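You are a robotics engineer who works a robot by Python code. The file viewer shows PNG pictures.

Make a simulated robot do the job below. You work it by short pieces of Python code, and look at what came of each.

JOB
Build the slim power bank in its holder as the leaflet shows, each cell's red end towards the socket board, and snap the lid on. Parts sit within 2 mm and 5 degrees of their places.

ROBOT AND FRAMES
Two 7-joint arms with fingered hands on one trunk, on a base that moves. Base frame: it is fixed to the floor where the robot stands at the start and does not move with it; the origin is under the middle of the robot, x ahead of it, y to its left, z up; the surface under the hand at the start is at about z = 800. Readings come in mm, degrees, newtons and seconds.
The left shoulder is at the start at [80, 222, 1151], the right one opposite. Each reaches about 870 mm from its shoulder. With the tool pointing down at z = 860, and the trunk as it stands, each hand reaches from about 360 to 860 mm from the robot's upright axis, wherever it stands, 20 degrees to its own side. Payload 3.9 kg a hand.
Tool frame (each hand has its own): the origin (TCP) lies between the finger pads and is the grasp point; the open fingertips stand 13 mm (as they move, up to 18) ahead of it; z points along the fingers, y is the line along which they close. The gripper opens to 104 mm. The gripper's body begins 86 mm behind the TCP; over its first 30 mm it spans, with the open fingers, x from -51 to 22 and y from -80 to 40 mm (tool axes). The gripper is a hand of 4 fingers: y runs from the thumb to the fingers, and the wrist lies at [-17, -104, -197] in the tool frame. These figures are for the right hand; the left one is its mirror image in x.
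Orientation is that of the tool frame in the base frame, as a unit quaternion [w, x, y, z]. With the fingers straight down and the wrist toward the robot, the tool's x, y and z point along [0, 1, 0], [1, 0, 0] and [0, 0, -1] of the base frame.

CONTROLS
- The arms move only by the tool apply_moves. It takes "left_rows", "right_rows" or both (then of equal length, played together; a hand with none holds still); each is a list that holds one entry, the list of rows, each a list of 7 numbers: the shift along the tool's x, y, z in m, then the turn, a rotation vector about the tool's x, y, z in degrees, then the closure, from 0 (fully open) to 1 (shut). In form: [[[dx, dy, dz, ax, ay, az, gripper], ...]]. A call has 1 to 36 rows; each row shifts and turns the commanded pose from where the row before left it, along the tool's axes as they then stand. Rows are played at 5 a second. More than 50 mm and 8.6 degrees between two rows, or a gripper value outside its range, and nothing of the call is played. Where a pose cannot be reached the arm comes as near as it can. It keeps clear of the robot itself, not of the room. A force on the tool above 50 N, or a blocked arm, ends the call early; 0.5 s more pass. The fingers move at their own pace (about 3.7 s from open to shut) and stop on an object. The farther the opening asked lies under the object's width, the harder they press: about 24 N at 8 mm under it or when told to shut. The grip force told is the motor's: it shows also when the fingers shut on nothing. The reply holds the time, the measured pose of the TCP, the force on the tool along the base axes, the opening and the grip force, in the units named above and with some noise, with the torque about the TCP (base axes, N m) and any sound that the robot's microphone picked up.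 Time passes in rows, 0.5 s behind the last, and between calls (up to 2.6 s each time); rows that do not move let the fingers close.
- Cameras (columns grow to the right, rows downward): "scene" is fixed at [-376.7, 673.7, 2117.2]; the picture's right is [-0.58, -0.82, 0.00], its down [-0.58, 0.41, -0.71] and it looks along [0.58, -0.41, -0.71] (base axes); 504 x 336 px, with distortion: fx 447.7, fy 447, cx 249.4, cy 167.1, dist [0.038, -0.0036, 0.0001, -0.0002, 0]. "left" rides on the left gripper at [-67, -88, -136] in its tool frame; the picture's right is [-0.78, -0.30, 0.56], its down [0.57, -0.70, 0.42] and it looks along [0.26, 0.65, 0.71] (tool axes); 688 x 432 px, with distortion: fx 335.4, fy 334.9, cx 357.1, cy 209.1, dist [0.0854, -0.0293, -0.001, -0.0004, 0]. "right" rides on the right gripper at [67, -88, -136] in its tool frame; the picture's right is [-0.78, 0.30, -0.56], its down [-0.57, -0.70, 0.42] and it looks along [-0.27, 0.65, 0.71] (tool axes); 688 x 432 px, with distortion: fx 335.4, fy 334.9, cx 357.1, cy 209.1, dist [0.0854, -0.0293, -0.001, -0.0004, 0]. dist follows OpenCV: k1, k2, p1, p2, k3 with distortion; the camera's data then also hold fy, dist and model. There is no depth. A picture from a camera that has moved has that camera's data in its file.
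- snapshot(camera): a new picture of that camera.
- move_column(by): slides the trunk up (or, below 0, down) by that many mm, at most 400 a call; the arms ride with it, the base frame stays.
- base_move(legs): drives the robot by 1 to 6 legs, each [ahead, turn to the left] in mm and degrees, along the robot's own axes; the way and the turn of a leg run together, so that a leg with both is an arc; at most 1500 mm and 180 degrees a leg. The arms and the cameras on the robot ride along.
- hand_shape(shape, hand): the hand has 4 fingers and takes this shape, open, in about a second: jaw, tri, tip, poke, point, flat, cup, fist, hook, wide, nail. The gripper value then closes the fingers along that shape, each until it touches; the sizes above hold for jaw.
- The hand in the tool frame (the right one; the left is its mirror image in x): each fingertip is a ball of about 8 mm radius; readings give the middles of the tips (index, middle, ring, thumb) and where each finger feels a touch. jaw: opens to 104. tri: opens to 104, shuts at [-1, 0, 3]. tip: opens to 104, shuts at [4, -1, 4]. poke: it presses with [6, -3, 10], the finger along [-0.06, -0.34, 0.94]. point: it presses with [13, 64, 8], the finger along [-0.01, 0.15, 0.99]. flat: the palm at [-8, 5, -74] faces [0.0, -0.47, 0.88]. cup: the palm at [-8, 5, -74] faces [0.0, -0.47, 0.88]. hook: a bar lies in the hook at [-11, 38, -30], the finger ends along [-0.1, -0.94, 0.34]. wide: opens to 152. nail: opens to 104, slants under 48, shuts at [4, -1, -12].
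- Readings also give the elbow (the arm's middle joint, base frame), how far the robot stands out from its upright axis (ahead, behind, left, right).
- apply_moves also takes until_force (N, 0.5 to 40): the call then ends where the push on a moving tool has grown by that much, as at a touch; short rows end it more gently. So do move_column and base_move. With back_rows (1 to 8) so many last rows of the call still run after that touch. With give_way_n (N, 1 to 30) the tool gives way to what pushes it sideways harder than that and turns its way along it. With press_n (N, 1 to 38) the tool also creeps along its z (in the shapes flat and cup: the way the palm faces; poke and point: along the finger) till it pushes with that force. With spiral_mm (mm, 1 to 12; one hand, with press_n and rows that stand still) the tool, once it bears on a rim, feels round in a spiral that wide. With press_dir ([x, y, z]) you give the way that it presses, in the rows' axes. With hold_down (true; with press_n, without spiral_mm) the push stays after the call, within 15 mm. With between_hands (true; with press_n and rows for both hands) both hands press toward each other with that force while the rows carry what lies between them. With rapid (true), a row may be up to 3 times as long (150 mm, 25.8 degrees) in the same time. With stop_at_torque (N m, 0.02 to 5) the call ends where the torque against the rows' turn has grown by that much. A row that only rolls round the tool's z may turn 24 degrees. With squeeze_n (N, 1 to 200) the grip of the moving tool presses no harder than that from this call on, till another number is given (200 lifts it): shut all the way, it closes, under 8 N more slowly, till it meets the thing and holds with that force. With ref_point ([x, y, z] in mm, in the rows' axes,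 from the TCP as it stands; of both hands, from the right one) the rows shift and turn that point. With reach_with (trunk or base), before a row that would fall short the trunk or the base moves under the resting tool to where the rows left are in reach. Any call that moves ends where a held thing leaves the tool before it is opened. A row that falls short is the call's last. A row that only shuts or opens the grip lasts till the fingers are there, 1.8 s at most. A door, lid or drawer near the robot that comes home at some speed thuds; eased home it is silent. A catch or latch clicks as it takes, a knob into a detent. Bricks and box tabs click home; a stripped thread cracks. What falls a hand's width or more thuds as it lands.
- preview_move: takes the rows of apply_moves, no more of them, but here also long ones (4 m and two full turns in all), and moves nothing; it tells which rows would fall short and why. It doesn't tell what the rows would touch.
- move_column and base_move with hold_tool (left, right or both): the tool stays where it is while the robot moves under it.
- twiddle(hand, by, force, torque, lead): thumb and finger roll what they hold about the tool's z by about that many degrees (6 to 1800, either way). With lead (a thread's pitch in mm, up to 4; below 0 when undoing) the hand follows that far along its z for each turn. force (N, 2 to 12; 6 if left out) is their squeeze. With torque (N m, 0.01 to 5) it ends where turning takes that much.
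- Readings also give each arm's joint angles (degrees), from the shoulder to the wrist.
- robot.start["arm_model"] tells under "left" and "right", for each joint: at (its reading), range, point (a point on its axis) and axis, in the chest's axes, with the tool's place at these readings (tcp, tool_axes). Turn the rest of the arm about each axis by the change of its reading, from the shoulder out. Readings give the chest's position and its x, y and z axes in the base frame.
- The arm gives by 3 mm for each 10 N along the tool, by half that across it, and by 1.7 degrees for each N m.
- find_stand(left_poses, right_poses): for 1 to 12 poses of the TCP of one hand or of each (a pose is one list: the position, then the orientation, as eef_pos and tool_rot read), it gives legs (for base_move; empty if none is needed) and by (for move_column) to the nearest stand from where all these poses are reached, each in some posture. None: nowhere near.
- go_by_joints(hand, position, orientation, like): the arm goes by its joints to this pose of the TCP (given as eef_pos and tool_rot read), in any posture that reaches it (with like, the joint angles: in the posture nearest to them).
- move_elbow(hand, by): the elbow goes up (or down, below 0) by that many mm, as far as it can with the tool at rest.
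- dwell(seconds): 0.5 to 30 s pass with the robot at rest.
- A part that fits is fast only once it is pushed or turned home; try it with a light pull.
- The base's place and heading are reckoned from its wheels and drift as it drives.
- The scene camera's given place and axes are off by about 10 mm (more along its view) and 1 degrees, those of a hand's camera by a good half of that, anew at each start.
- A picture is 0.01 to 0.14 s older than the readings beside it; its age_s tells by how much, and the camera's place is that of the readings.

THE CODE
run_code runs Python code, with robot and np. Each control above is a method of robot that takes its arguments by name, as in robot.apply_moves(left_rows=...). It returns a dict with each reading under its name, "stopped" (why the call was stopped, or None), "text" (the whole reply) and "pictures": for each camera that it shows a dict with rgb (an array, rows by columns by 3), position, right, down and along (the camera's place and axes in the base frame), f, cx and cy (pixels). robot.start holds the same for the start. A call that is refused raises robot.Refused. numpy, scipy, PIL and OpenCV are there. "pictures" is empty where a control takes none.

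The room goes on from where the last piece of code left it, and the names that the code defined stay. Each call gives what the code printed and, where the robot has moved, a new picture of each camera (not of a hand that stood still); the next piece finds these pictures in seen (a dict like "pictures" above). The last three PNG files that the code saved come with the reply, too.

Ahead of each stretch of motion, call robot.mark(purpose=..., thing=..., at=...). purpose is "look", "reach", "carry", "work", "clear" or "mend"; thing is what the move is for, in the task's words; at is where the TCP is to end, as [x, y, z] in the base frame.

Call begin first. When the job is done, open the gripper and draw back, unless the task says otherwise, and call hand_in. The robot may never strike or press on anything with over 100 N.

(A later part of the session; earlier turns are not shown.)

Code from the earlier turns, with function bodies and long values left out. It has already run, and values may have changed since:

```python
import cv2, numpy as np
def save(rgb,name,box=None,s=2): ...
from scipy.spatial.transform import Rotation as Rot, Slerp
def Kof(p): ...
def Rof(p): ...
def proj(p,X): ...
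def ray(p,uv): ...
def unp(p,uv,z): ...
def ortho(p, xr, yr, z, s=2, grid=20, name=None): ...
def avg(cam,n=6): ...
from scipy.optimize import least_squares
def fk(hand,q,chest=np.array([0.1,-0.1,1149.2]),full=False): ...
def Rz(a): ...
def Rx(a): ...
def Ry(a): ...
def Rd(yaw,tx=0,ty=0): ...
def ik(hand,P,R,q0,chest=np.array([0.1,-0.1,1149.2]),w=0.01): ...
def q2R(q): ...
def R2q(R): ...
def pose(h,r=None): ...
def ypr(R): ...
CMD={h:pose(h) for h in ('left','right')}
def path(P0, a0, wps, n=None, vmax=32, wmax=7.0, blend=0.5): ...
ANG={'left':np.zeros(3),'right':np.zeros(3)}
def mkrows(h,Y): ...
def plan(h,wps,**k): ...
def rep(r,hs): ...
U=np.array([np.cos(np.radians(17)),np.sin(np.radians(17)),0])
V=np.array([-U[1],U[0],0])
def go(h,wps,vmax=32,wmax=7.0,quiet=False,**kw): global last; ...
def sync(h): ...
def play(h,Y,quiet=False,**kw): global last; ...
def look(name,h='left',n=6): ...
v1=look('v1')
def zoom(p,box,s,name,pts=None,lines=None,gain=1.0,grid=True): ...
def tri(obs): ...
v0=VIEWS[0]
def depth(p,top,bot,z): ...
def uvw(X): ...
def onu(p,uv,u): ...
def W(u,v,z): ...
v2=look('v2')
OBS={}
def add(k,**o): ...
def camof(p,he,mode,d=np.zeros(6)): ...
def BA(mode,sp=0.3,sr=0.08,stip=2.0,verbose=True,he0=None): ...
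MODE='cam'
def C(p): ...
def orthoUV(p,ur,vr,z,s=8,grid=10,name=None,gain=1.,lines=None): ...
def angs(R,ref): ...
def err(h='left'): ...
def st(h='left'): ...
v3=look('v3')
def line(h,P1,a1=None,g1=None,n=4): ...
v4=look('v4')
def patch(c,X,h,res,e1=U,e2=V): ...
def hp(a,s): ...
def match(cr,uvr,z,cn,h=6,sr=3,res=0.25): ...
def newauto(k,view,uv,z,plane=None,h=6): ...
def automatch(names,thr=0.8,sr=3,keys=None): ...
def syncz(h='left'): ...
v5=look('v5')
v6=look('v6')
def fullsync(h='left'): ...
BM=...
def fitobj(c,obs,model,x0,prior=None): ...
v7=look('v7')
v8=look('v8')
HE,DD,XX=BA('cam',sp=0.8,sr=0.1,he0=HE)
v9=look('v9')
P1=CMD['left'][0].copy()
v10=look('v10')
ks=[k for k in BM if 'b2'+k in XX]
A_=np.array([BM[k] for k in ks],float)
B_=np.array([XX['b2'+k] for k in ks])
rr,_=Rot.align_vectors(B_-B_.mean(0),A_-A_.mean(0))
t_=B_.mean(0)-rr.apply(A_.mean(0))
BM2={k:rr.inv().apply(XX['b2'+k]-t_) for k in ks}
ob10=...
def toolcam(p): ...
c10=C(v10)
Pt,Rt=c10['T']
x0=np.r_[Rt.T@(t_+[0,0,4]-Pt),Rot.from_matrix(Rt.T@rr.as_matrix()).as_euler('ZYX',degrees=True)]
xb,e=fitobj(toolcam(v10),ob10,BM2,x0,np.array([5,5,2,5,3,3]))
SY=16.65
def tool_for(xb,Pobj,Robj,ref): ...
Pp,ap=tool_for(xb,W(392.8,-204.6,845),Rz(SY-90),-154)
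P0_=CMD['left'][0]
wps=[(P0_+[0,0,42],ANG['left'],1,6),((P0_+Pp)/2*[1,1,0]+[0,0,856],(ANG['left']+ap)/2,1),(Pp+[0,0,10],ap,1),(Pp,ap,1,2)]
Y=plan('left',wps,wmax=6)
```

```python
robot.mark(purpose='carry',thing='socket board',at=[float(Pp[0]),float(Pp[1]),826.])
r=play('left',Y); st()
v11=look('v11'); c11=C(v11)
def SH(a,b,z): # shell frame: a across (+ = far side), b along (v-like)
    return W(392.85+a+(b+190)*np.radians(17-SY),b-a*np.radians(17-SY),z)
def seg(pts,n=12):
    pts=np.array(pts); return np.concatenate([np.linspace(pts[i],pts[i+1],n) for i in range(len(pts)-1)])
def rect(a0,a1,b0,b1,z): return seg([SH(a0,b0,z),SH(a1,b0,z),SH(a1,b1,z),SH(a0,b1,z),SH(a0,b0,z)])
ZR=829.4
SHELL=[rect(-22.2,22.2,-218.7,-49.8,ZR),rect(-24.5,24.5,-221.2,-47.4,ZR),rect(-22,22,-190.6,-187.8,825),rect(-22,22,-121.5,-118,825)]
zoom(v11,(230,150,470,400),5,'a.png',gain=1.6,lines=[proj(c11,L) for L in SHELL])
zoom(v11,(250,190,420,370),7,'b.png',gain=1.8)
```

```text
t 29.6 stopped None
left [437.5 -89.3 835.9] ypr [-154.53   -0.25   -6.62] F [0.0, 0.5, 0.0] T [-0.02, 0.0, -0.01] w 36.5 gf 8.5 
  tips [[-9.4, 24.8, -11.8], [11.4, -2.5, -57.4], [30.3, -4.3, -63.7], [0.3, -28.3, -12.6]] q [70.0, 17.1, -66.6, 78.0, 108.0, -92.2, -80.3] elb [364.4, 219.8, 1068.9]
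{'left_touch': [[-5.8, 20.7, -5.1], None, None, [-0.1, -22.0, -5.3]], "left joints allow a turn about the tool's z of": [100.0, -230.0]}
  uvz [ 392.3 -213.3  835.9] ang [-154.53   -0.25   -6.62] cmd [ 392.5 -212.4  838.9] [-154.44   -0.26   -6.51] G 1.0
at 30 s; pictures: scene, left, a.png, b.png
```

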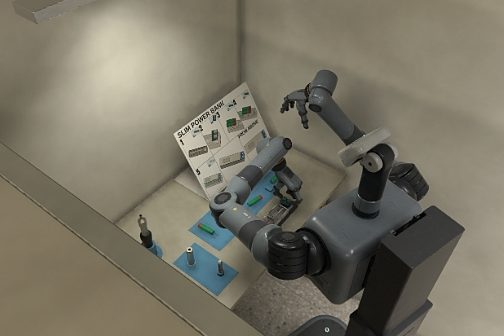

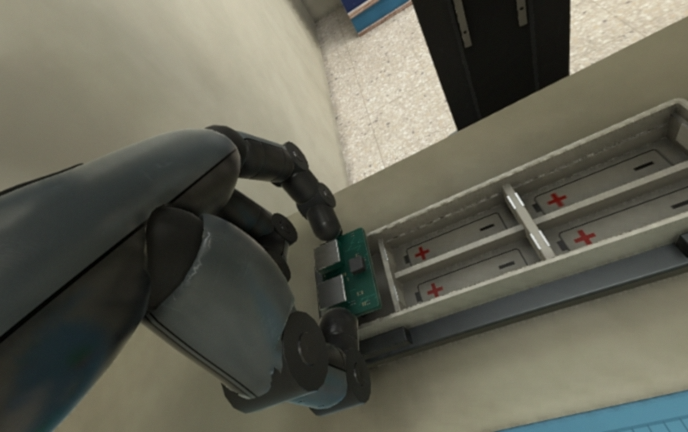

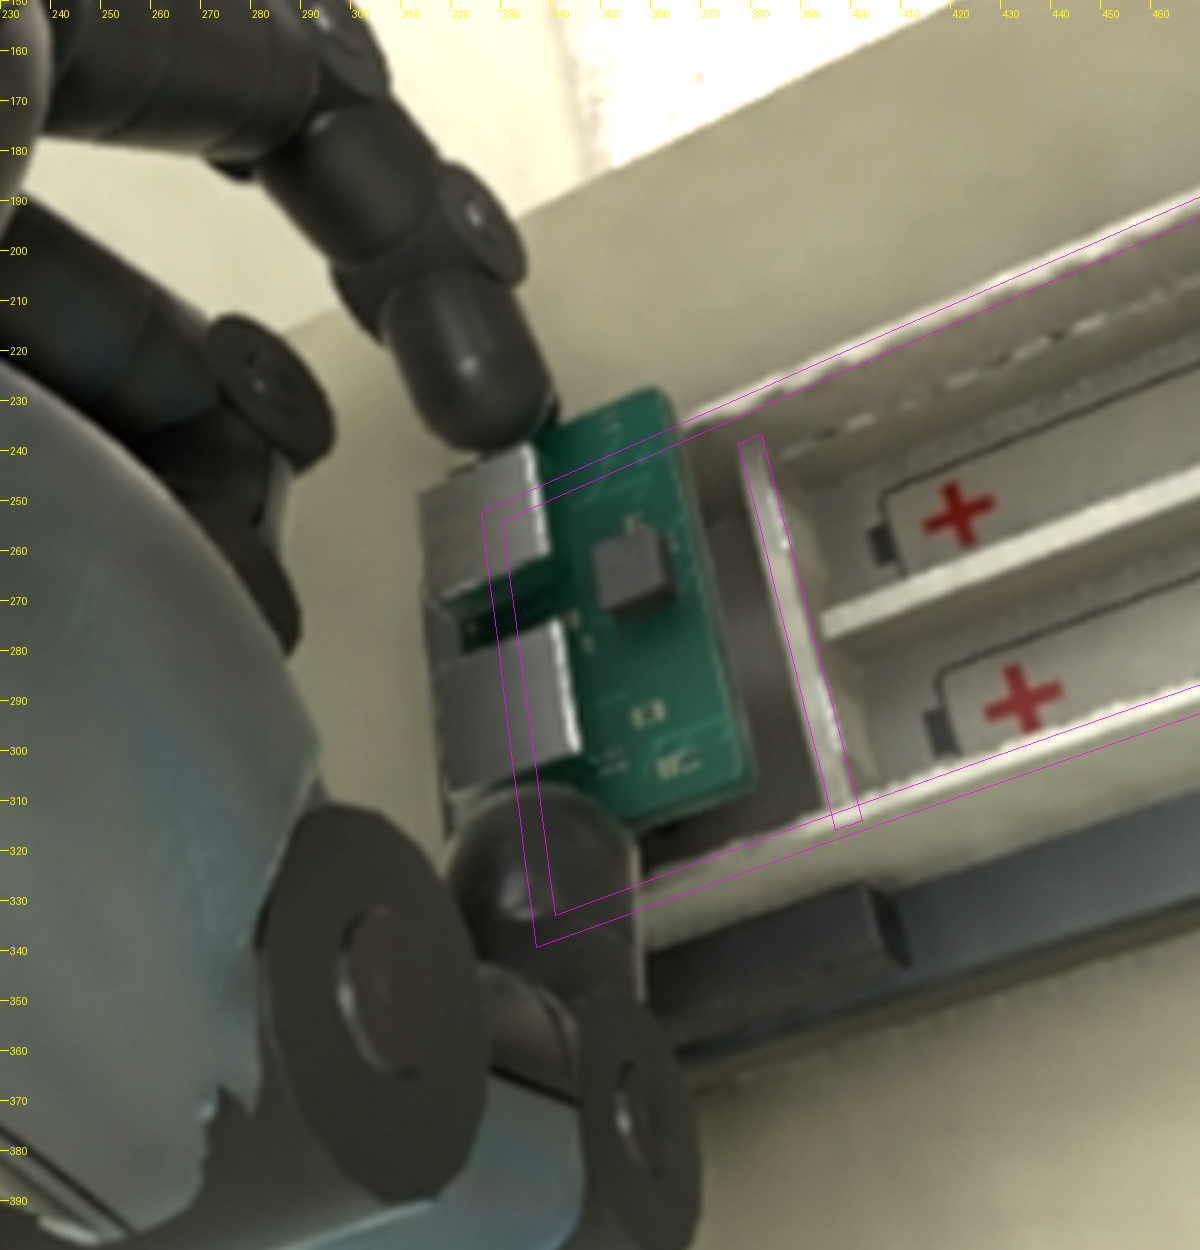

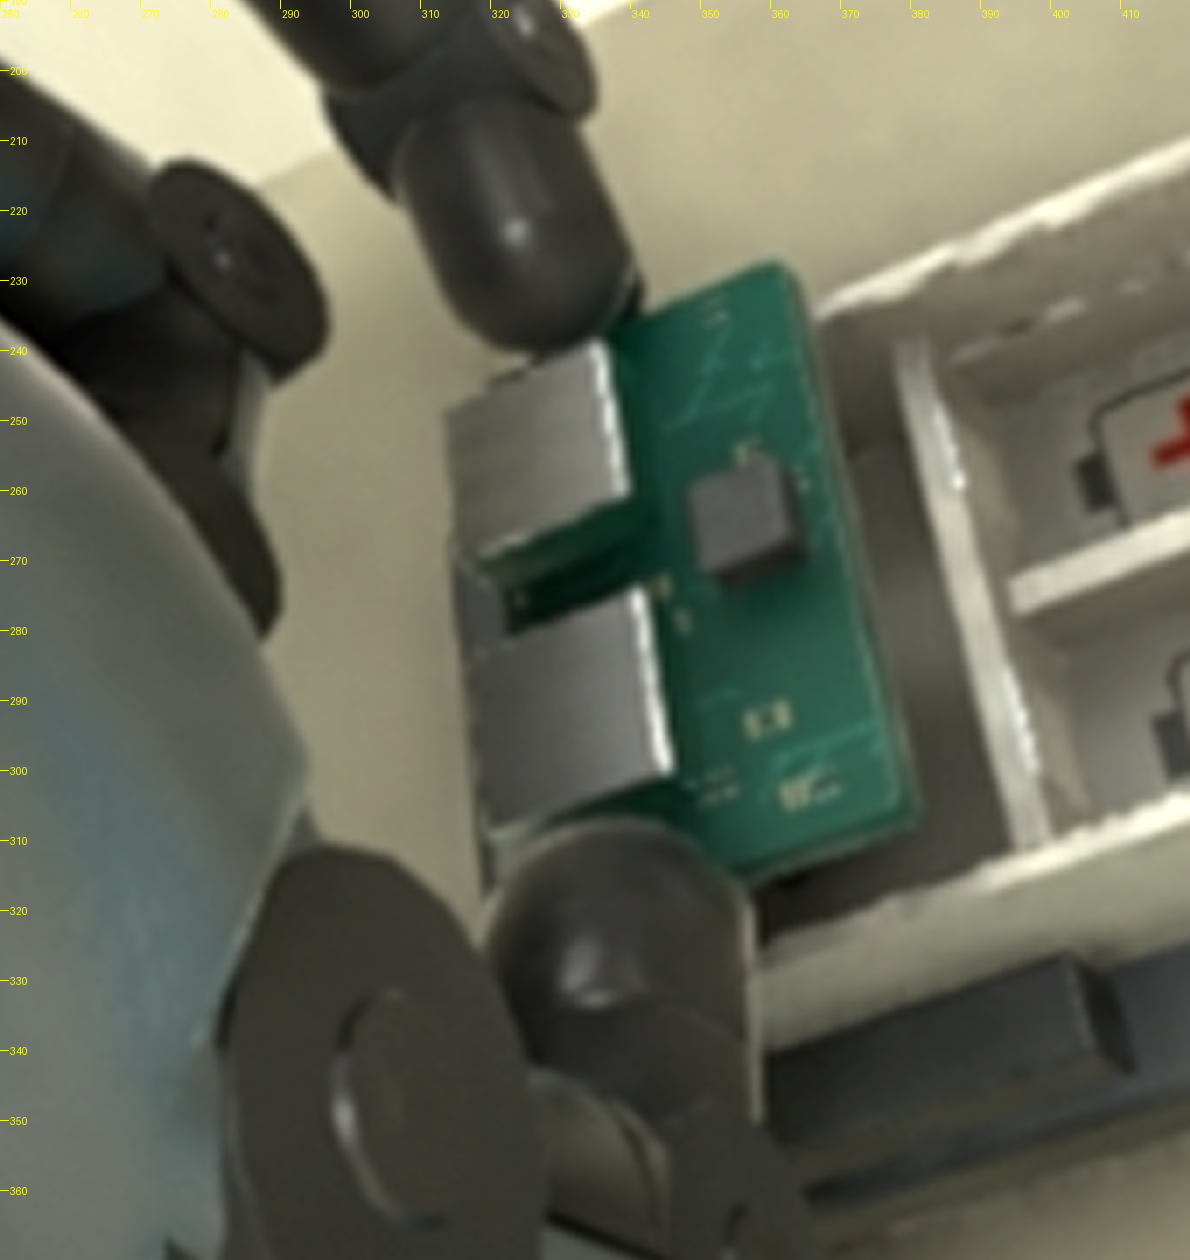

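```python
zf=810.7
newauto('plusNF','v8',(567.6,379),zf,'floor',4.8); newauto('plusNN','v8',(641.8,337),zf,'floor',4.8)
newauto('plusFF','v1',(486.5,306.2),zf,'floor',4.8); newauto('plusFN','v1',(520,328),zf,'floor',4.8)
newauto('minNF','v1',(514.3,263),zf,'floor',4.8); newauto('minNN','v1',(550,281),zf,'floor',4.8)
newauto('minFF','v1',(457.2,353.5),zf,'floor',4.8); newauto('minFN','v1',(488.3,379.5),zf,'floor',4.8)
FK=['plusNF','plusNN','plusFF','plusFN','minNF','minNN','minFF','minFN']
def blob(c,X,kind):
    g=np.arange(-7,7.01,.2); A,B=np.meshgrid(g,g,indexing='ij')
    uv=proj(c,X+A.reshape(-1,1)*U+B.reshape(-1,1)*V).astype(np.float32).reshape(A.shape+(2,))
    if uv.min()<1 or uv[...,0].max()>686 or uv[...,1].max()>430: return None
    im=cv2.remap(c['rgb'].astype(np.float32),uv[...,0],uv[...,1],cv2.INTER_CUBIC)
    a,b=A[12:-12,12:-12],B[12:-12,12:-12]
    if kind=='p': s=im[...,0]-im[...,1]; T=((abs(a)<.95)&(abs(b)<4))|((abs(b)<.95)&(abs(a)<4))
    else: s=-np.minimum(im.mean(2),np.median(im.mean(2))); T=(abs(a)<.95)&(abs(b)<3.8)
    T=cv2.GaussianBlur(T.astype(np.float32),(0,0),2); cc=cv2.matchTemplate(s,T,cv2.TM_CCOEFF_NORMED); i,j=np.unravel_index(cc.argmax(),cc.shape)
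    if cc.max()<0.85 or min(i,j)==0 or max(i,j)>=24: return None
    di=(cc[i-1,j]-cc[i+1,j])/(2*(cc[i-1,j]-2*cc[i,j]+cc[i+1,j])); dj=(cc[i,j-1]-cc[i,j+1])/(2*(cc[i,j-1]-2*cc[i,j]+cc[i,j+1]))
    d=np.array([i+di-12,j+dj-12])*.2
    return proj(c,X+d[0]*U+d[1]*V)[0],cc.max(),d
def marks(p):
    out={}
    for k in FK:
        X=XX[k] if k in XX else unp(C(v1),[OBS[k]['v1']],zf)[0]
        o=blob(C(p),X,k[0])
        if o: add(k,**{p['name']:tuple(o[0])}); out[k]=(round(float(o[1]),2),o[2].round(1).tolist())
    print(p['name'],out)
for p in (v1,v7,v8,v9,v10,v11): marks(p)
add('rib1',v11=(395.2,277.8)); add('rib2',v11=(393.7,273))
HE,DD,XX=BA('cam',sp=0.8,sr=0.1,he0=HE)
for k in FK+['inA','inB','div1','div2','rib1','rib2','speck3']: print(k,uvw(XX[k])[0])
ob11=dict(sA2=(346.2,300.5),sA3=(342,273.5),sA4=(317.3,284),sB2=(339.8,260.8),sB3=(336.5,238.3),sB4=(313.2,248.8),RL=(379.3,306),RR=(362.3,226.4),chip=(355.6,263.3),smd1=(365.7,303),smd2=(359.6,292.9),smd3=(351.8,234.2))
xb,e=fitobj(toolcam(v11),ob11,BM2,np.r_[xb[:2],-5.4,xb[3:]],np.array([5,5,.5,5,3,3])); print(xb.round(2),e)
c11=C(v11); Pt,Rt=c11['T']
print('board',uvw(Pt+Rt@xb[:3]),Rot.from_matrix(Rt@Rot.from_euler('ZYX',xb[3:],degrees=True).as_matrix()).as_euler('ZYX',degrees=True).round(2))
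zoom(v11,(350,80,688,350),3.7,'a.png',gain=1.4,lines=[proj(c11,L) for L in SHELL])
zoom(v8,(390,140,688,432),4.2,'b.png',gain=1.6,lines=[proj(C(v8),L) for L in SHELL])
```

```text
v1 {'plusNF': (0.94, [0.1, 0.1]), 'plusNN': (0.96, [0.0, 0.2]), 'plusFF': (0.94, [-0.0, 0.1]), 'plusFN': (0.95, [0.0, 0.1]), 'minNF': (0.95, [0.0, 0.2]), 'minNN': (0.95, [0.1, 0.3]), 'minFF': (0.96, [0.1, 0.2]), 'minFN': (0.95, [-0.0, 0.0])}
v7 {'plusNF': (0.99, [0.1, -0.0]), 'plusNN': (0.99, [0.0, -0.0])}
v8 {'plusNF': (0.99, [0.1, -0.0])}
v9 {'plusNF': (0.99, [-0.7, 0.7])}
v10 {'plusNF': (0.99, [0.7, -0.8])}
v11 {'plusNF': (0.97, [-0.4, -0.6]), 'plusNN': (0.96, [-0.5, -0.6]), 'plusFF': (0.97, [-0.7, -0.6]), 'plusFN': (0.96, [-0.7, -0.7]), 'minNF': (0.92, [-0.6, -0.7]), 'minNN': (0.96, [-0.6, -0.8]), 'minFN': (0.96, [-0.7, -0.4])}
cam cost 61.7 he [-6.11  0.39  3.59 -0.03 -0.28 -0.14  0.34  0.38  0.48] sd [0.51 0.65 0.9  0.19 0.12 0.13 0.28 0.77 0.73]
   start [ 0.12  0.56 -0.34  0.06  0.    0.  ] rms 0.1 13
   v1 [-0.36 -0.76 -0.29 -0.01  0.03 -0.1 ] rms 0.18 48
   v10 [-0.82  0.45 -0.09 -0.   -0.    0.  ] rms 0.03 1
   v11 [-0.07  0.35 -0.04 -0.03 -0.02 -0.04] rms 0.12 9
   v2 [-0.2   0.3  -0.03 -0.   -0.07  0.13] rms 0.19 25
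   v3 [-0.1  -0.75  0.89 -0.02 -0.01  0.  ] rms 0.06 6
   v4 [ 0.48  0.18  0.12 -0.05 -0.01  0.01] rms 0.14 19
   v5 [-0.03 -0.07 -0.44 -0.    0.01 -0.02] rms 0.04 6
   v6 [-0.27  0.75 -0.75  0.05  0.03 -0.04] rms 0.21 24
   v7 [ 0.29 -0.81  0.54 -0.07  0.02  0.  ] rms 0.22 27
   v8 [ 0.03  0.21  0.36  0.03 -0.01  0.06] rms 0.19 29
   v9 [ 0.98 -0.54  0.11  0.    0.01 -0.  ] rms 0.03 1
  tipres [[0.3, -0.7], [-0.5, -0.4], [1.4, 1.5], [-0.2, -0.2], [-2.2, -2.5], [0.4, -1.5], [0.1, 0.5], [0.3, -1.3]]
plusNF [ 403.9 -172.   811.1]
plusNN [ 381.6 -172.   811.1]
plusFF [ 404.2 -102.2  811.1]
plusFN [ 382.  -102.1  811.1]
minNF [ 404.  -135.9  811.1]
minNN [ 381.7 -135.7  811.1]
Traceback (most recent call last):
  File "code30", line 31, in <module>
    for k in FK+['inA','inB','div1','div2','rib1','rib2','speck3']: print(k,uvw(XX[k])[0])
                                                                                ~~^^^
KeyError: 'minFF'
at 30 s; pictures: none, as the robot has not moved
```

```python
for k in ['minFN','inA','inB','div1','div2','rib1','rib2','speck3']: print(k,uvw(XX[k])[0])
ob11=dict(sA2=(346.2,300.5),sA3=(342,273.5),sA4=(317.3,284),sB2=(339.8,260.8),sB3=(336.5,238.3),sB4=(313.2,248.8),RL=(379.3,306),RR=(362.3,226.4),chip=(355.6,263.3),smd1=(365.7,303),smd2=(359.6,292.9),smd3=(351.8,234.2))
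xb,e=fitobj(toolcam(v11),ob11,BM2,np.r_[xb[:2],-5.4,xb[3:]],np.array([5,5,.5,5,3,3])); print(xb.round(2),e)
c11=C(v11); Pt,Rt=c11['T']
print('board',uvw(Pt+Rt@xb[:3]),Rot.from_matrix(Rt@Rot.from_euler('ZYX',xb[3:],degrees=True).as_matrix()).as_euler('ZYX',degrees=True).round(2))
zoom(v11,(350,80,688,350),3.7,'a.png',gain=1.4,lines=[proj(c11,L) for L in SHELL])
zoom(v8,(390,140,688,432),4.2,'b.png',gain=1.6,lines=[proj(C(v8),L) for L in SHELL])
```

```text
minFN [382.1 -66.1 811.1]
inA [ 414.6 -219.2  828.3]
inB [ 370.6 -218.2  830.5]
div1 [ 414.1 -190.7  825. ]
div2 [ 414.2 -188.   825.2]
rib1 [ 394.1 -187.6  820.5]
rib2 [ 391.4 -187.5  820.6]
speck3 [ 535.5 -269.9  802.5]
[  -8.62   -1.77   -5.43    8.91    6.41 -179.  ] 0.32658899113348294
board [[ 393.  -204.4  842.6]] [-73.34   0.18  -0.26]
at 30 s; pictures: a.png, b.png
```

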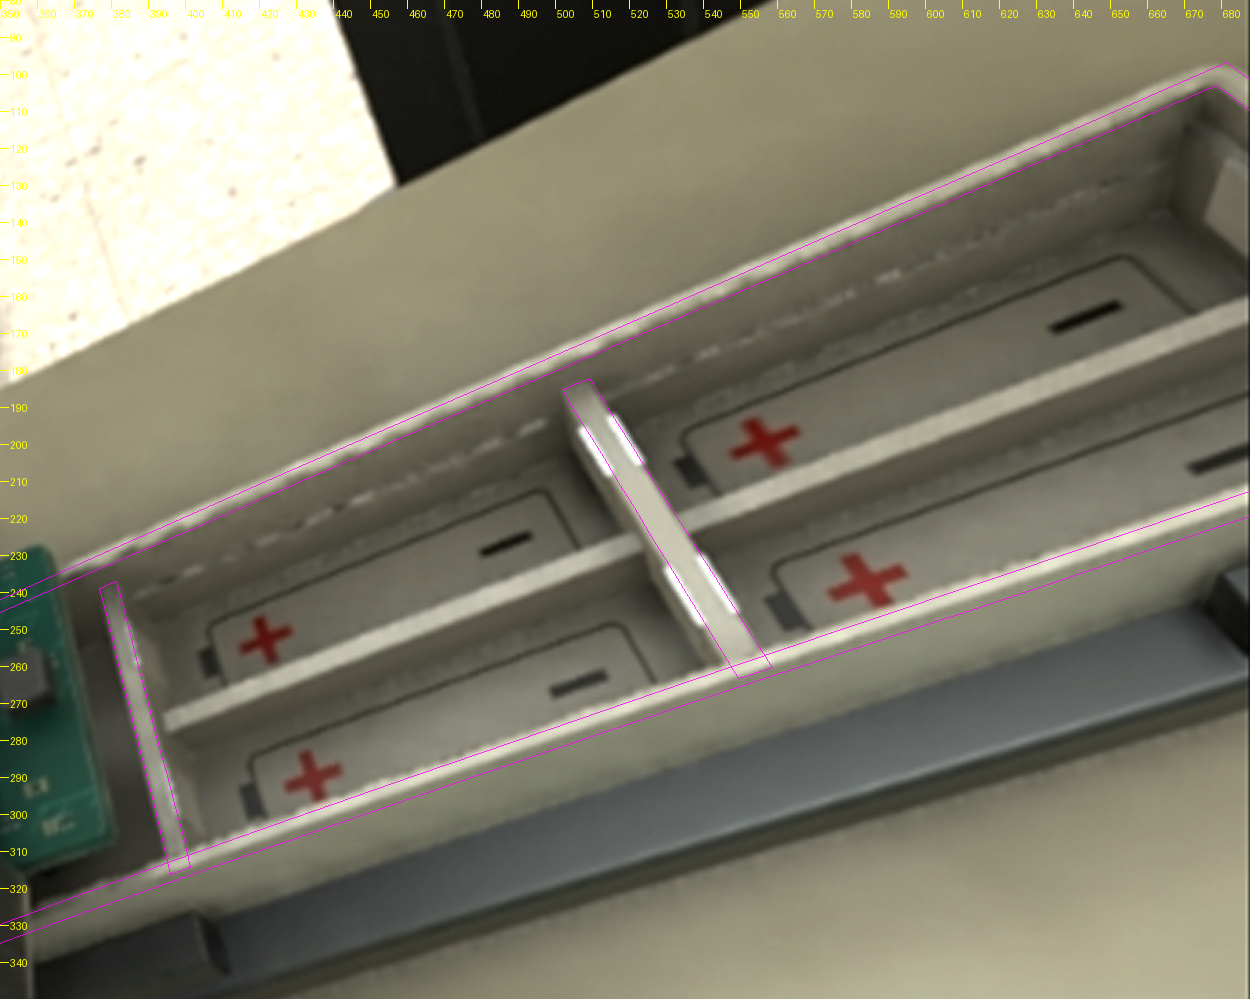

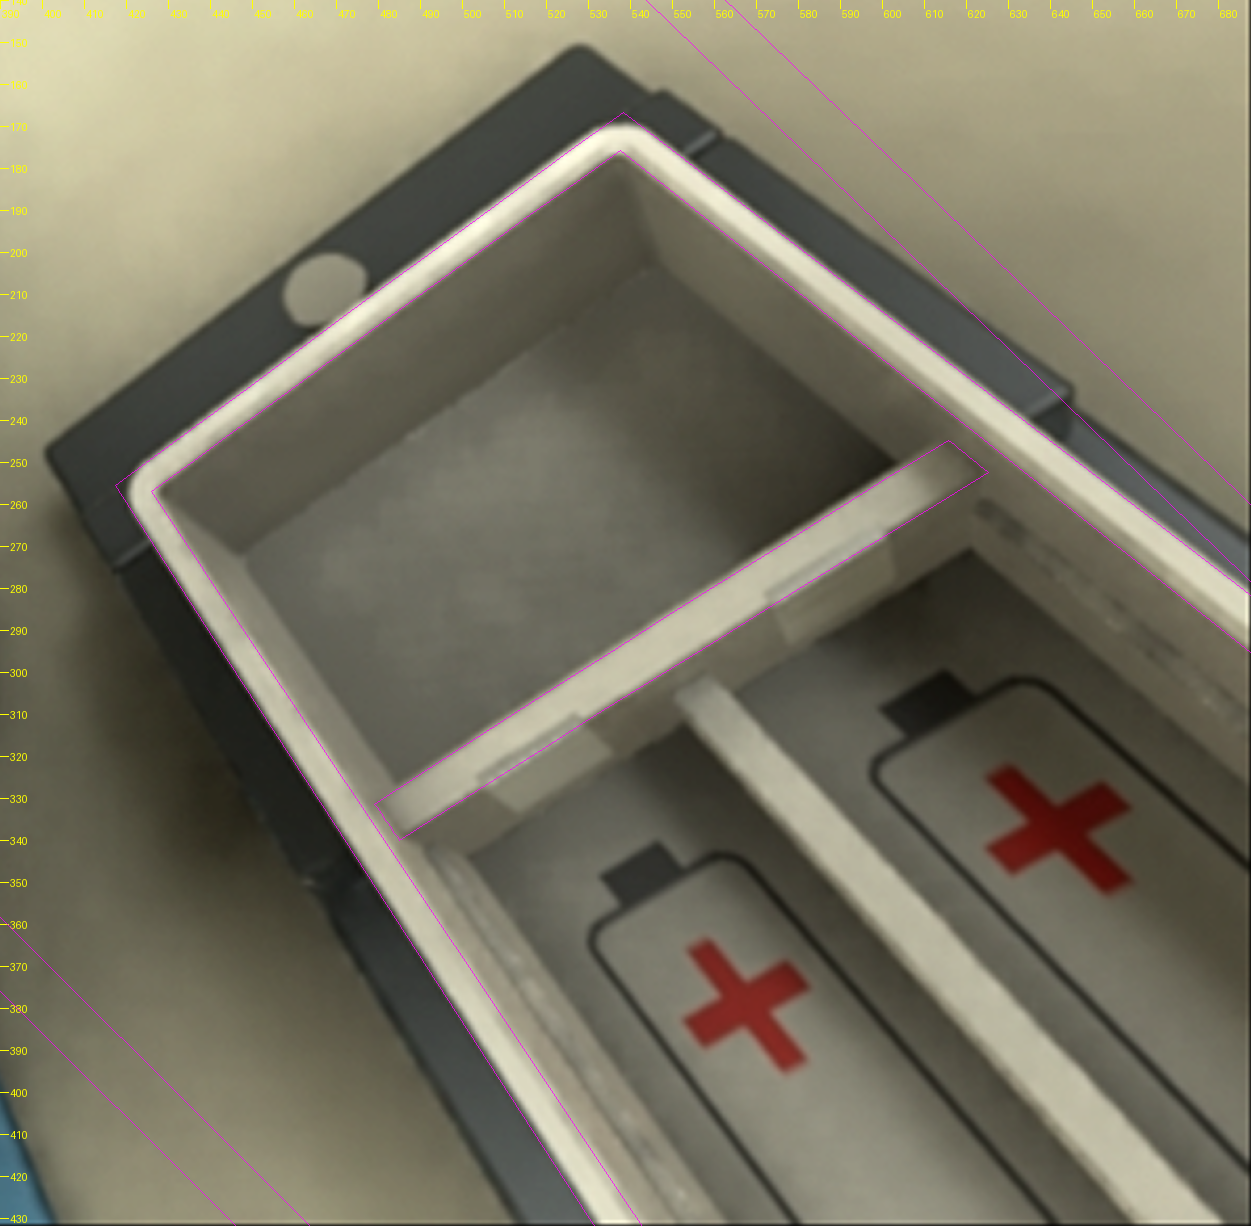

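```python
XX['minFF']=unp(C(v1),[OBS['minFF']['v1']],811.1)[0]
def locate(p,sp=1.0,sr=0.08):
    for it in range(2):
        marks(p)
        ks=[k for k in OBS if p['name'] in OBS[k] and k in XX]
        if not ks: print('no marks'); return C(p)
        X=np.array([XX[k] for k in ks]); uv=np.array([OBS[k][p['name']] for k in ks])
        s=least_squares(lambda d:np.r_[(proj(camof(p,HE,MODE,d),X)-uv).ravel()/0.2,d/np.array([sp]*3+[sr]*3)],np.zeros(6))
        DD[p['name']]=s.x
        if np.abs(s.x[:3]).max()<1: break
    c=C(p); print('d',uvw(s.x[:3]),s.x[3:].round(2),'rms',(np.sqrt(np.mean(s.fun[:-6]**2))*.2).round(2),'true tool',uvw(c['T'][0]),'read',uvw(p['tool'][0])); return c
r=play('left',line('left',CMD['left'][0]+W(-0.3,-0.3,-8.5),n=4),until_force=2.5)
if r['stopped']: syncz()
st()
v12=look('v12'); c12=locate(v12); Pt,Rt=c12['T']
print('board',uvw(Pt+Rt@xb[:3]),Rot.from_matrix(Rt@Rot.from_euler('ZYX',xb[3:],degrees=True).as_matrix()).as_euler('ZYX',degrees=True).round(2))
zoom(v12,(280,190,450,370),7,'a.png',gain=1.6,lines=[proj(c12,L) for L in SHELL],pts=list(ob11.values()))
```

```text
t 30.8 stopped None
left [436.8 -89.1 827.6] ypr [-154.53   -0.25   -6.62] F [-0.8, 0.2, 1.8] T [-0.03, 0.01, -0.01] w 36.6 gf 9.0 
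  tips [[-9.4, 24.8, -11.8], [11.4, -2.5, -57.4], [30.3, -4.3, -63.7], [0.3, -28.3, -12.6]] q [69.4, 16.6, -67.0, 77.3, 107.4, -91.7, -80.9] elb [365.3, 217.0, 1063.3]
{'left_touch': [[-5.5, 22.0, -4.9], None, None, [-0.1, -22.0, -4.7]], "left joints allow a turn about the tool's z of": [100.0, -230.0]}
  uvz [ 391.7 -212.9  827.6] ang [-154.53   -0.25   -6.62] cmd [ 392.2 -212.7  830.4] [-154.44   -0.26   -6.51] G 1.0
v12 {'plusNF': (0.96, [-0.2, -0.2]), 'plusNN': (0.96, [-0.1, -0.2]), 'plusFF': (0.96, [-0.2, -0.3]), 'plusFN': (0.97, [-0.1, -0.3]), 'minNF': (0.91, [-0.1, -0.3]), 'minNN': (0.95, [-0.1, -0.3]), 'minFN': (0.95, [-0.1, -0.3])}
d [[0.3 0.2 0.2]] [0.   0.   0.02] rms 0.07 true tool [[ 391.8 -212.5  827.6]] read [[ 391.7 -212.9  827.6]]
board [[ 392.4 -204.4  833.9]] [-73.27   0.12  -0.26]
at 31 s; pictures: scene, left, a.png
```

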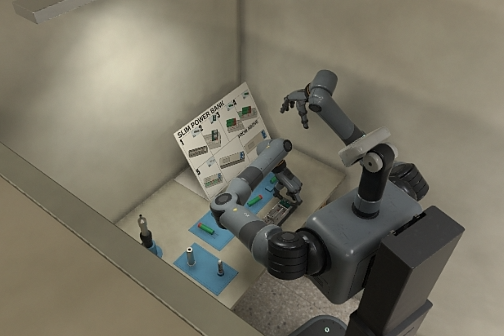

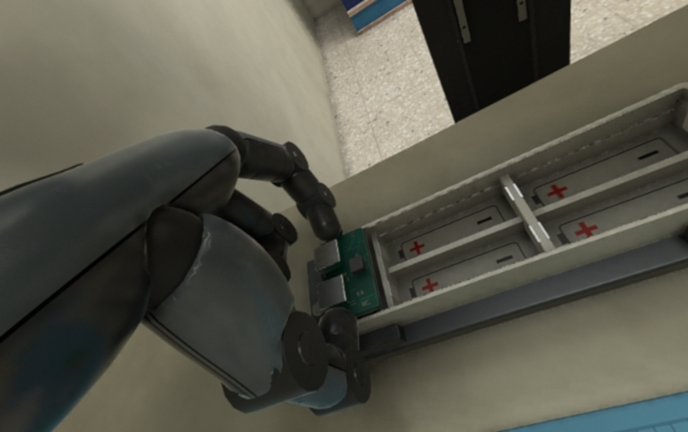

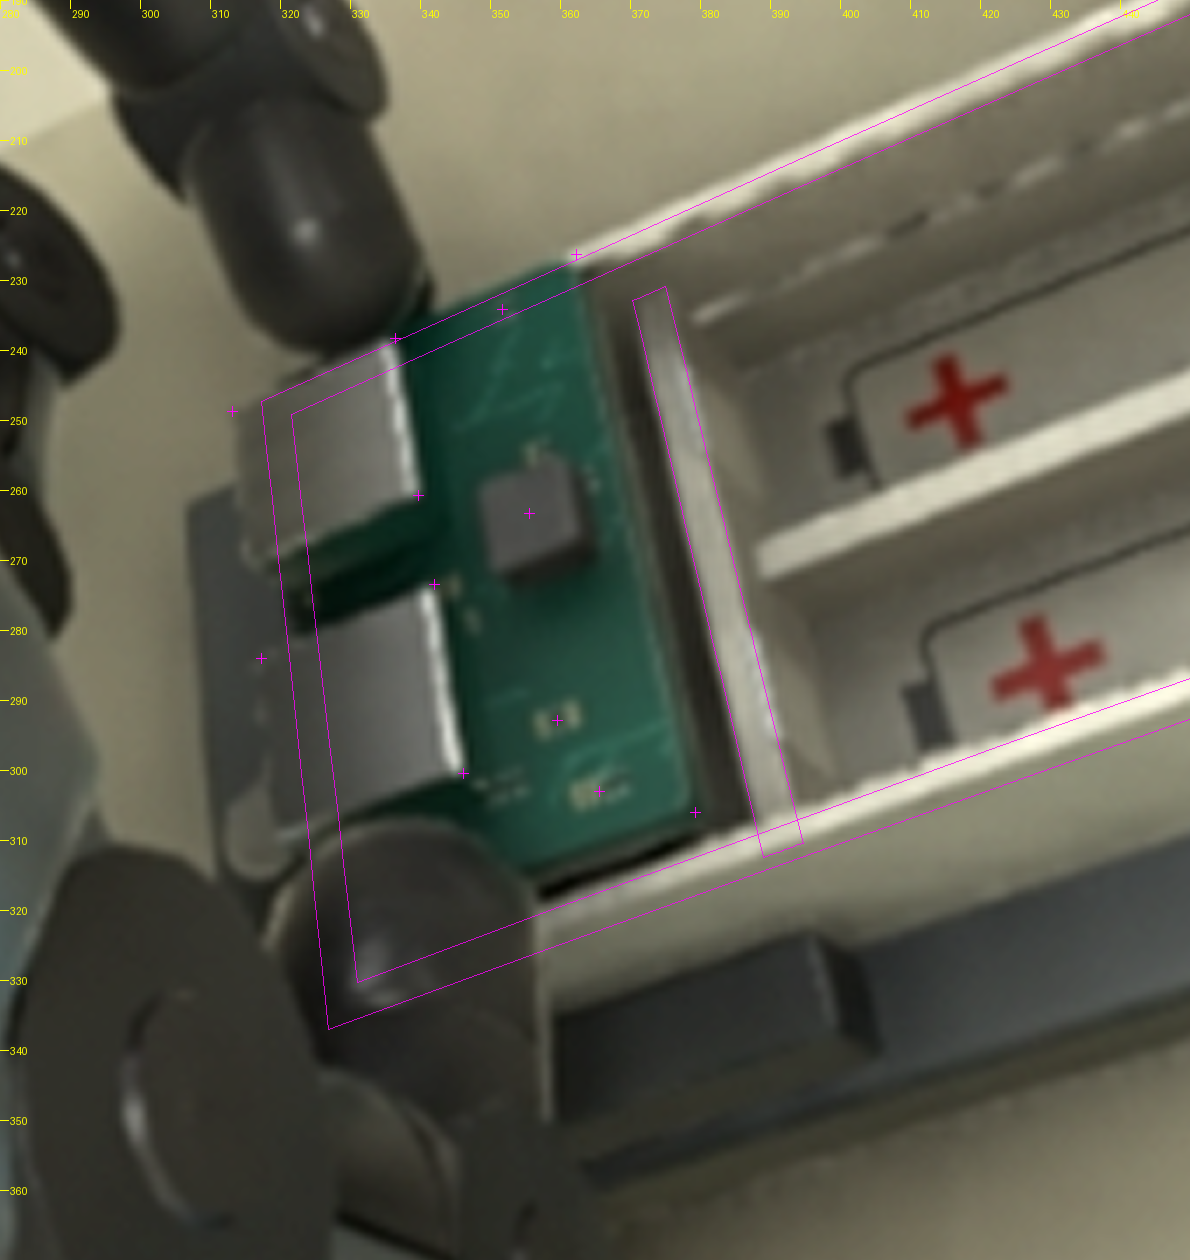

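```python
P1=CMD['left'][0]
r=play('left',np.tile(np.r_[P1,ANG['left'],0.56],(2,1))); st(); print([l for l in r['text'].split('\n') if 'sound' in l or 'heard' in l])
v13=look('v13'); c13=locate(v13)
def boardlines(P,R):
    L=[seg([(13,21.3,0),(13,-21.3,0),(-13,-21.3,0),(-13,21.3,0),(13,21.3,0)])]
    for s_ in (1,-1): L.append(seg([(13,16.5*s_,6),(-.7,16.5*s_,6),(-.7,3.4*s_,6),(13,3.4*s_,6),(13,16.5*s_,6)]))
    return [l@R.T+P for l in L]
zoom(v13,(280,190,450,370),7,'a.png',gain=1.8,lines=[(proj(c13,L),1) for L in boardlines(W(392.65,-204.7,813),Rz(SY-90))])
```

```text
t 32.3 stopped None
left [436.7 -89.1 827.6] ypr [-154.53   -0.25   -6.62] F [-0.3, 1.0, -1.0] T [0.01, -0.02, -0.01] w 44.9 gf 0.0 
  tips [[-9.9, 30.6, -10.5], [11.2, -4.0, -47.4], [30.2, -7.8, -54.7], [-0.1, -31.6, -12.9]] q [69.4, 16.7, -67.0, 77.4, 107.4, -91.7, -80.9] elb [365.3, 217.0, 1063.3]
{'left_mean force': [-0.04, 0.17, 0.3], 'right_mean force': [0.2, -0.08, -0.26], "left joints allow a turn about the tool's z of": [100.0, -230.0]}
  uvz [ 391.6 -212.9  827.6] ang [-154.53   -0.25   -6.62] cmd [ 392.2 -212.7  830.4] [-154.44   -0.26   -6.51] G 0.56
[]
v13 {'plusNF': (0.95, [-0.3, -0.2]), 'plusNN': (0.96, [-0.2, -0.3]), 'plusFF': (0.96, [-0.2, -0.2]), 'plusFN': (0.97, [-0.2, -0.3]), 'minNF': (0.92, [-0.2, -0.3]), 'minNN': (0.96, [-0.2, -0.4]), 'minFN': (0.96, [-0.2, -0.2])}
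d [[ 0.2  0.3 -0.1]] [-0.    0.    0.02] rms 0.08 true tool [[ 391.9 -212.4  827.2]] read [[ 391.6 -212.9  827.6]]
at 32 s; pictures: scene, left, a.png
```

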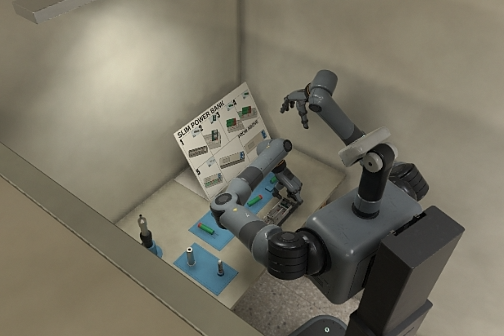

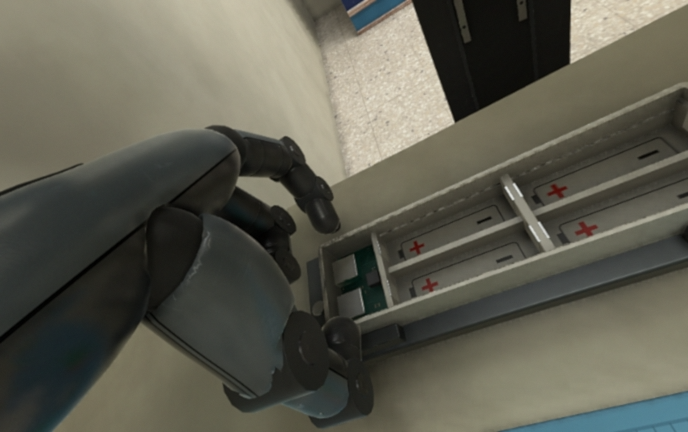

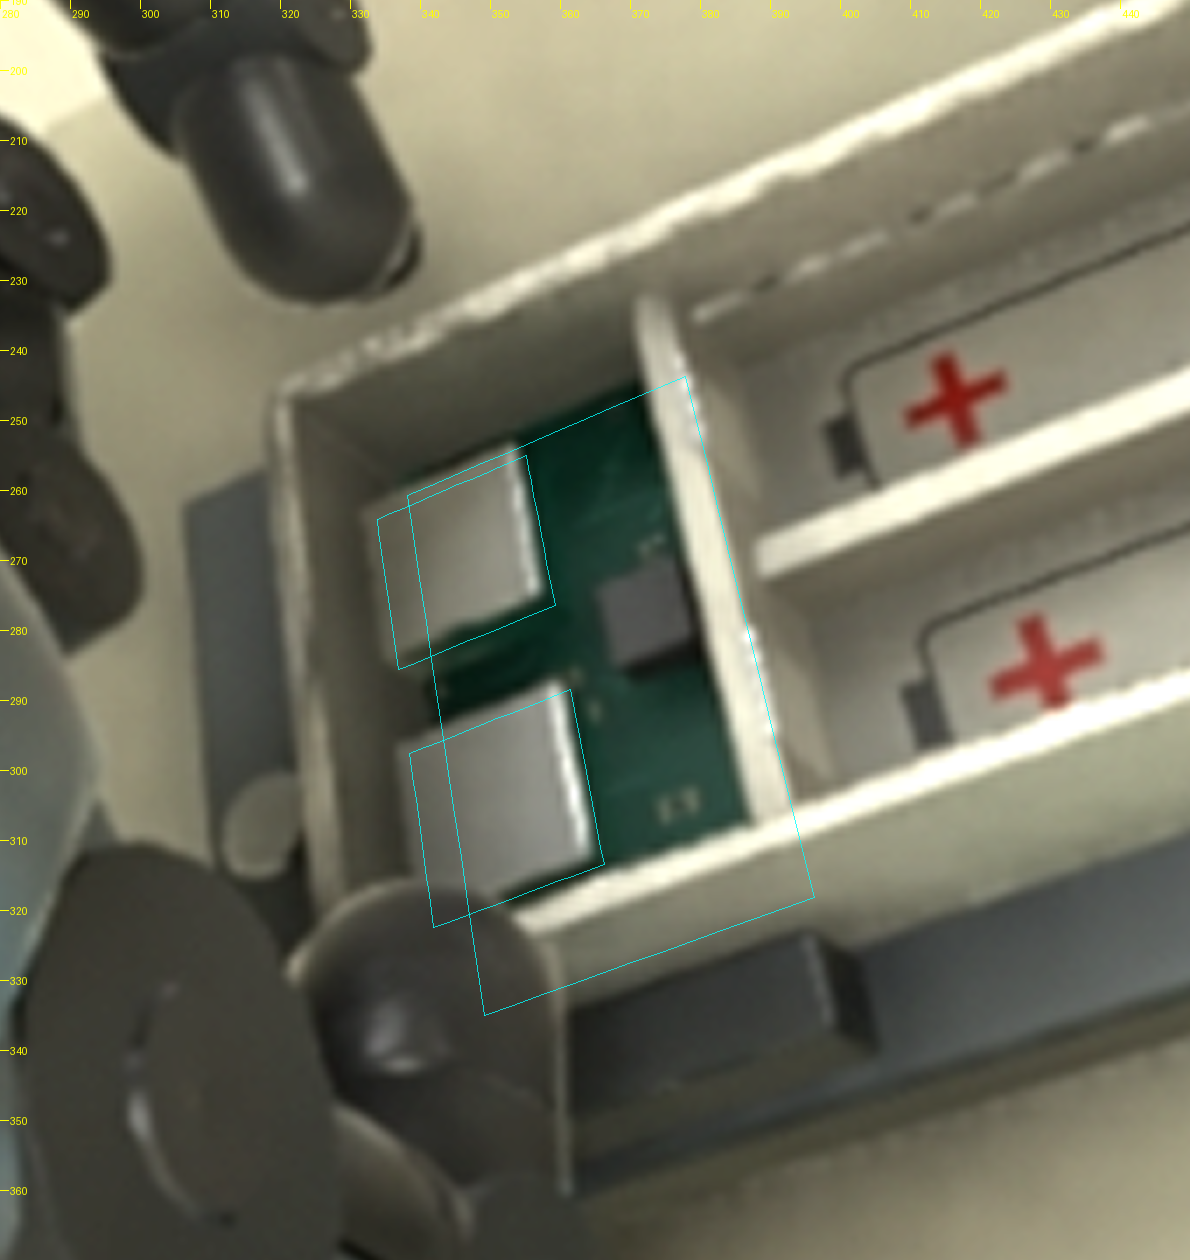

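```python
from scipy.ndimage import map_coordinates, gaussian_filter1d
def axis_of(x):
    y,p=np.radians(x[3]),np.radians(x[4]); return np.array([np.cos(y)*np.cos(p),np.sin(y)*np.cos(p),np.sin(p)])
def cellcurves(c,x,ref=None):
    # x: centre(3), yaw, pitch (toward red), radius, length, red length
    P=x[:3]; a=axis_of(x); r,L,Lr=x[5:8]
    w=c['position']-P; s=w@a; w=w-s*a; d=np.linalg.norm(w); e1=w/d; e2=np.cross(a,e1); th=np.arccos(r/d)
    if ref is not None: s=(c['position']-ref[:3])@axis_of(ref)
    def pt(t,ph): return P+np.outer(t,a)+r*(np.outer(np.cos(ph),e1)+np.outer(np.sin(ph),e2))
    t=np.linspace(-L/2+2,L/2-2,30); o=np.ones(16); ph=np.linspace(-th+.2,th-.2,16); ph2=np.linspace(th+.2,2*np.pi-th-.2,16)
    return [pt(t,t*0+th),pt(t,t*0-th),pt(o*(L/2-Lr),ph),pt(o*L/2,ph if s<32.5 else ph2),pt(-o*L/2,ph if s>-32.5 else ph2)]
def iscell(col):
    R_,G_,B_=col.T; return ((G_>1.35*R_)&(G_>1.2*B_)&(G_>14))|((R_>1.7*G_)&(R_>25))
def edges(c,uv,nrm,sr):
    t=np.arange(-sr-3,sr+3.01,.25); q=uv[:,None,:]+t[None,:,None]*nrm[:,None,:]
    pr=np.stack([map_coordinates(c['rgb'][...,k].astype(float),[q[...,1],q[...,0]],order=1,mode='nearest') for k in range(3)],-1)
    inb=(q[...,0].min(1)>0)&(q[...,0].max(1)<687)&(q[...,1].min(1)>0)&(q[...,1].max(1)<431)
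    return t,pr,inb
def fitcell(cs,x0,prior,srs=(8,4,2.5,2),show=None):
    x0=np.array(x0,float); x=x0.copy(); prior=np.array(prior,float)
    for sr in srs:
        data=[]; ref=x.copy()
        for c in cs:
            cv=[proj(c,k) for k in cellcurves(c,x)]; ctr=proj(c,x[:3])[0]; N=[]
            for k in cv:
                tg=np.gradient(k,axis=0); n=np.c_[tg[:,1],-tg[:,0]]; n/=np.linalg.norm(n,axis=1,keepdims=True)+1e-9
                if np.sum(n*(k-ctr))<0: n=-n
                N.append(n)
            uv=np.concatenate(cv); n=np.concatenate(N); t,pr,inb=edges(c,uv,n,sr)
            g=np.linalg.norm(gaussian_filter1d(pr,2.5,axis=1,order=1),axis=2)
            m=iscell(pr.reshape(-1,3)).reshape(g.shape); ins=np.roll(m,7,1); out=np.roll(m,-9,1)
            band=np.zeros(len(uv),bool); band[60:76]=True
            ok=ins&np.where(band[:,None],out,~out)&(abs(t)<=sr); g=g*ok
            j=g.argmax(1); good=inb&(g.max(1)>1.2)
            data.append((c,uv+n*t[j][:,None],n,good))
        def f(x): return np.concatenate([np.sum((proj(c,np.concatenate(cellcurves(c,x,ref)))-e)*n,1)[g]/0.4 for c,e,n,g in data]+[(x-x0)/prior])
        nd=sum(d[3].sum() for d in data); w=np.ones(nd+8)
        for it in range(4):
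            x=least_squares(lambda x:f(x)*w,x).x; w[:nd]=1/np.sqrt(1+(f(x)[:nd]/1.5)**2)
    res=f(x)[:nd]*.4
    print('cell',uvw(x[:3])[0],x[3:].round(2),'n',[[int(d[3][a:b].sum()) for a,b in((0,30),(30,60),(60,76),(76,92),(92,108))] for d in data],'med',np.median(abs(res)).round(2))
    if show:
        c,e,n,g=data[-1]; cv=[proj(c,k) for k in cellcurves(c,x)]; uv=np.concatenate(cv); lo=(uv.min(0)-25).astype(int); hi=(uv.max(0)+25).astype(int)
        zoom(c,(lo[0],lo[1],hi[0],hi[1]),min(8,1000/max(hi-lo)),show,pts=e[g],lines=[(k,1) for k in cv],gain=1.4)
    return x
ZC=811.7
pr_=[9,9,.05,9,.05,.5,2,2]
cA=fitcell([C(v2),C(v4),C(v5),C(v3)],np.r_[W(508,-309,ZC),-73,0,9.2,65,10],pr_,show='a.png')
cB=fitcell([C(v6),C(v1)],np.r_[W(501,-158,ZC),-83,0,9.2,65,10],pr_,show='b.png')
cC=fitcell([C(v0)],np.r_[W(578,-35,ZC),-83,0,9.2,65,10],pr_)
cD=fitcell([C(v0)],np.r_[W(561,60,ZC),19,0,9.2,65,10],[9,9,.05,9,.05,.5,2,2],show='c.png')
```

```text
cell [ 508.  -308.1  811.7] [-7.168e+01 -2.000e-02  9.120e+00  6.284e+01  9.230e+00] n [[30, 30, 13, 16, 13], [30, 30, 13, 16, 13], [30, 30, 13, 15, 12], [30, 30, 13, 15, 16]] med 0.24
cell [ 501.5 -157.1  811.7] [-8.420e+01 -1.000e-02  9.160e+00  6.246e+01  8.090e+00] n [[22, 27, 10, 10, 0], [30, 30, 11, 16, 14]] med 0.25
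cell [578.5 -37.7 811.7] [-83.69  -0.     8.31  63.39   9.26] n [[30, 29, 14, 16, 16]] med 0.24
cell [562.3  55.1 811.7] [20.55 -0.    8.7  59.64  8.97] n [[30, 30, 10, 16, 16]] med 0.22
at 32 s; pictures: a.png, b.png, c.png
```

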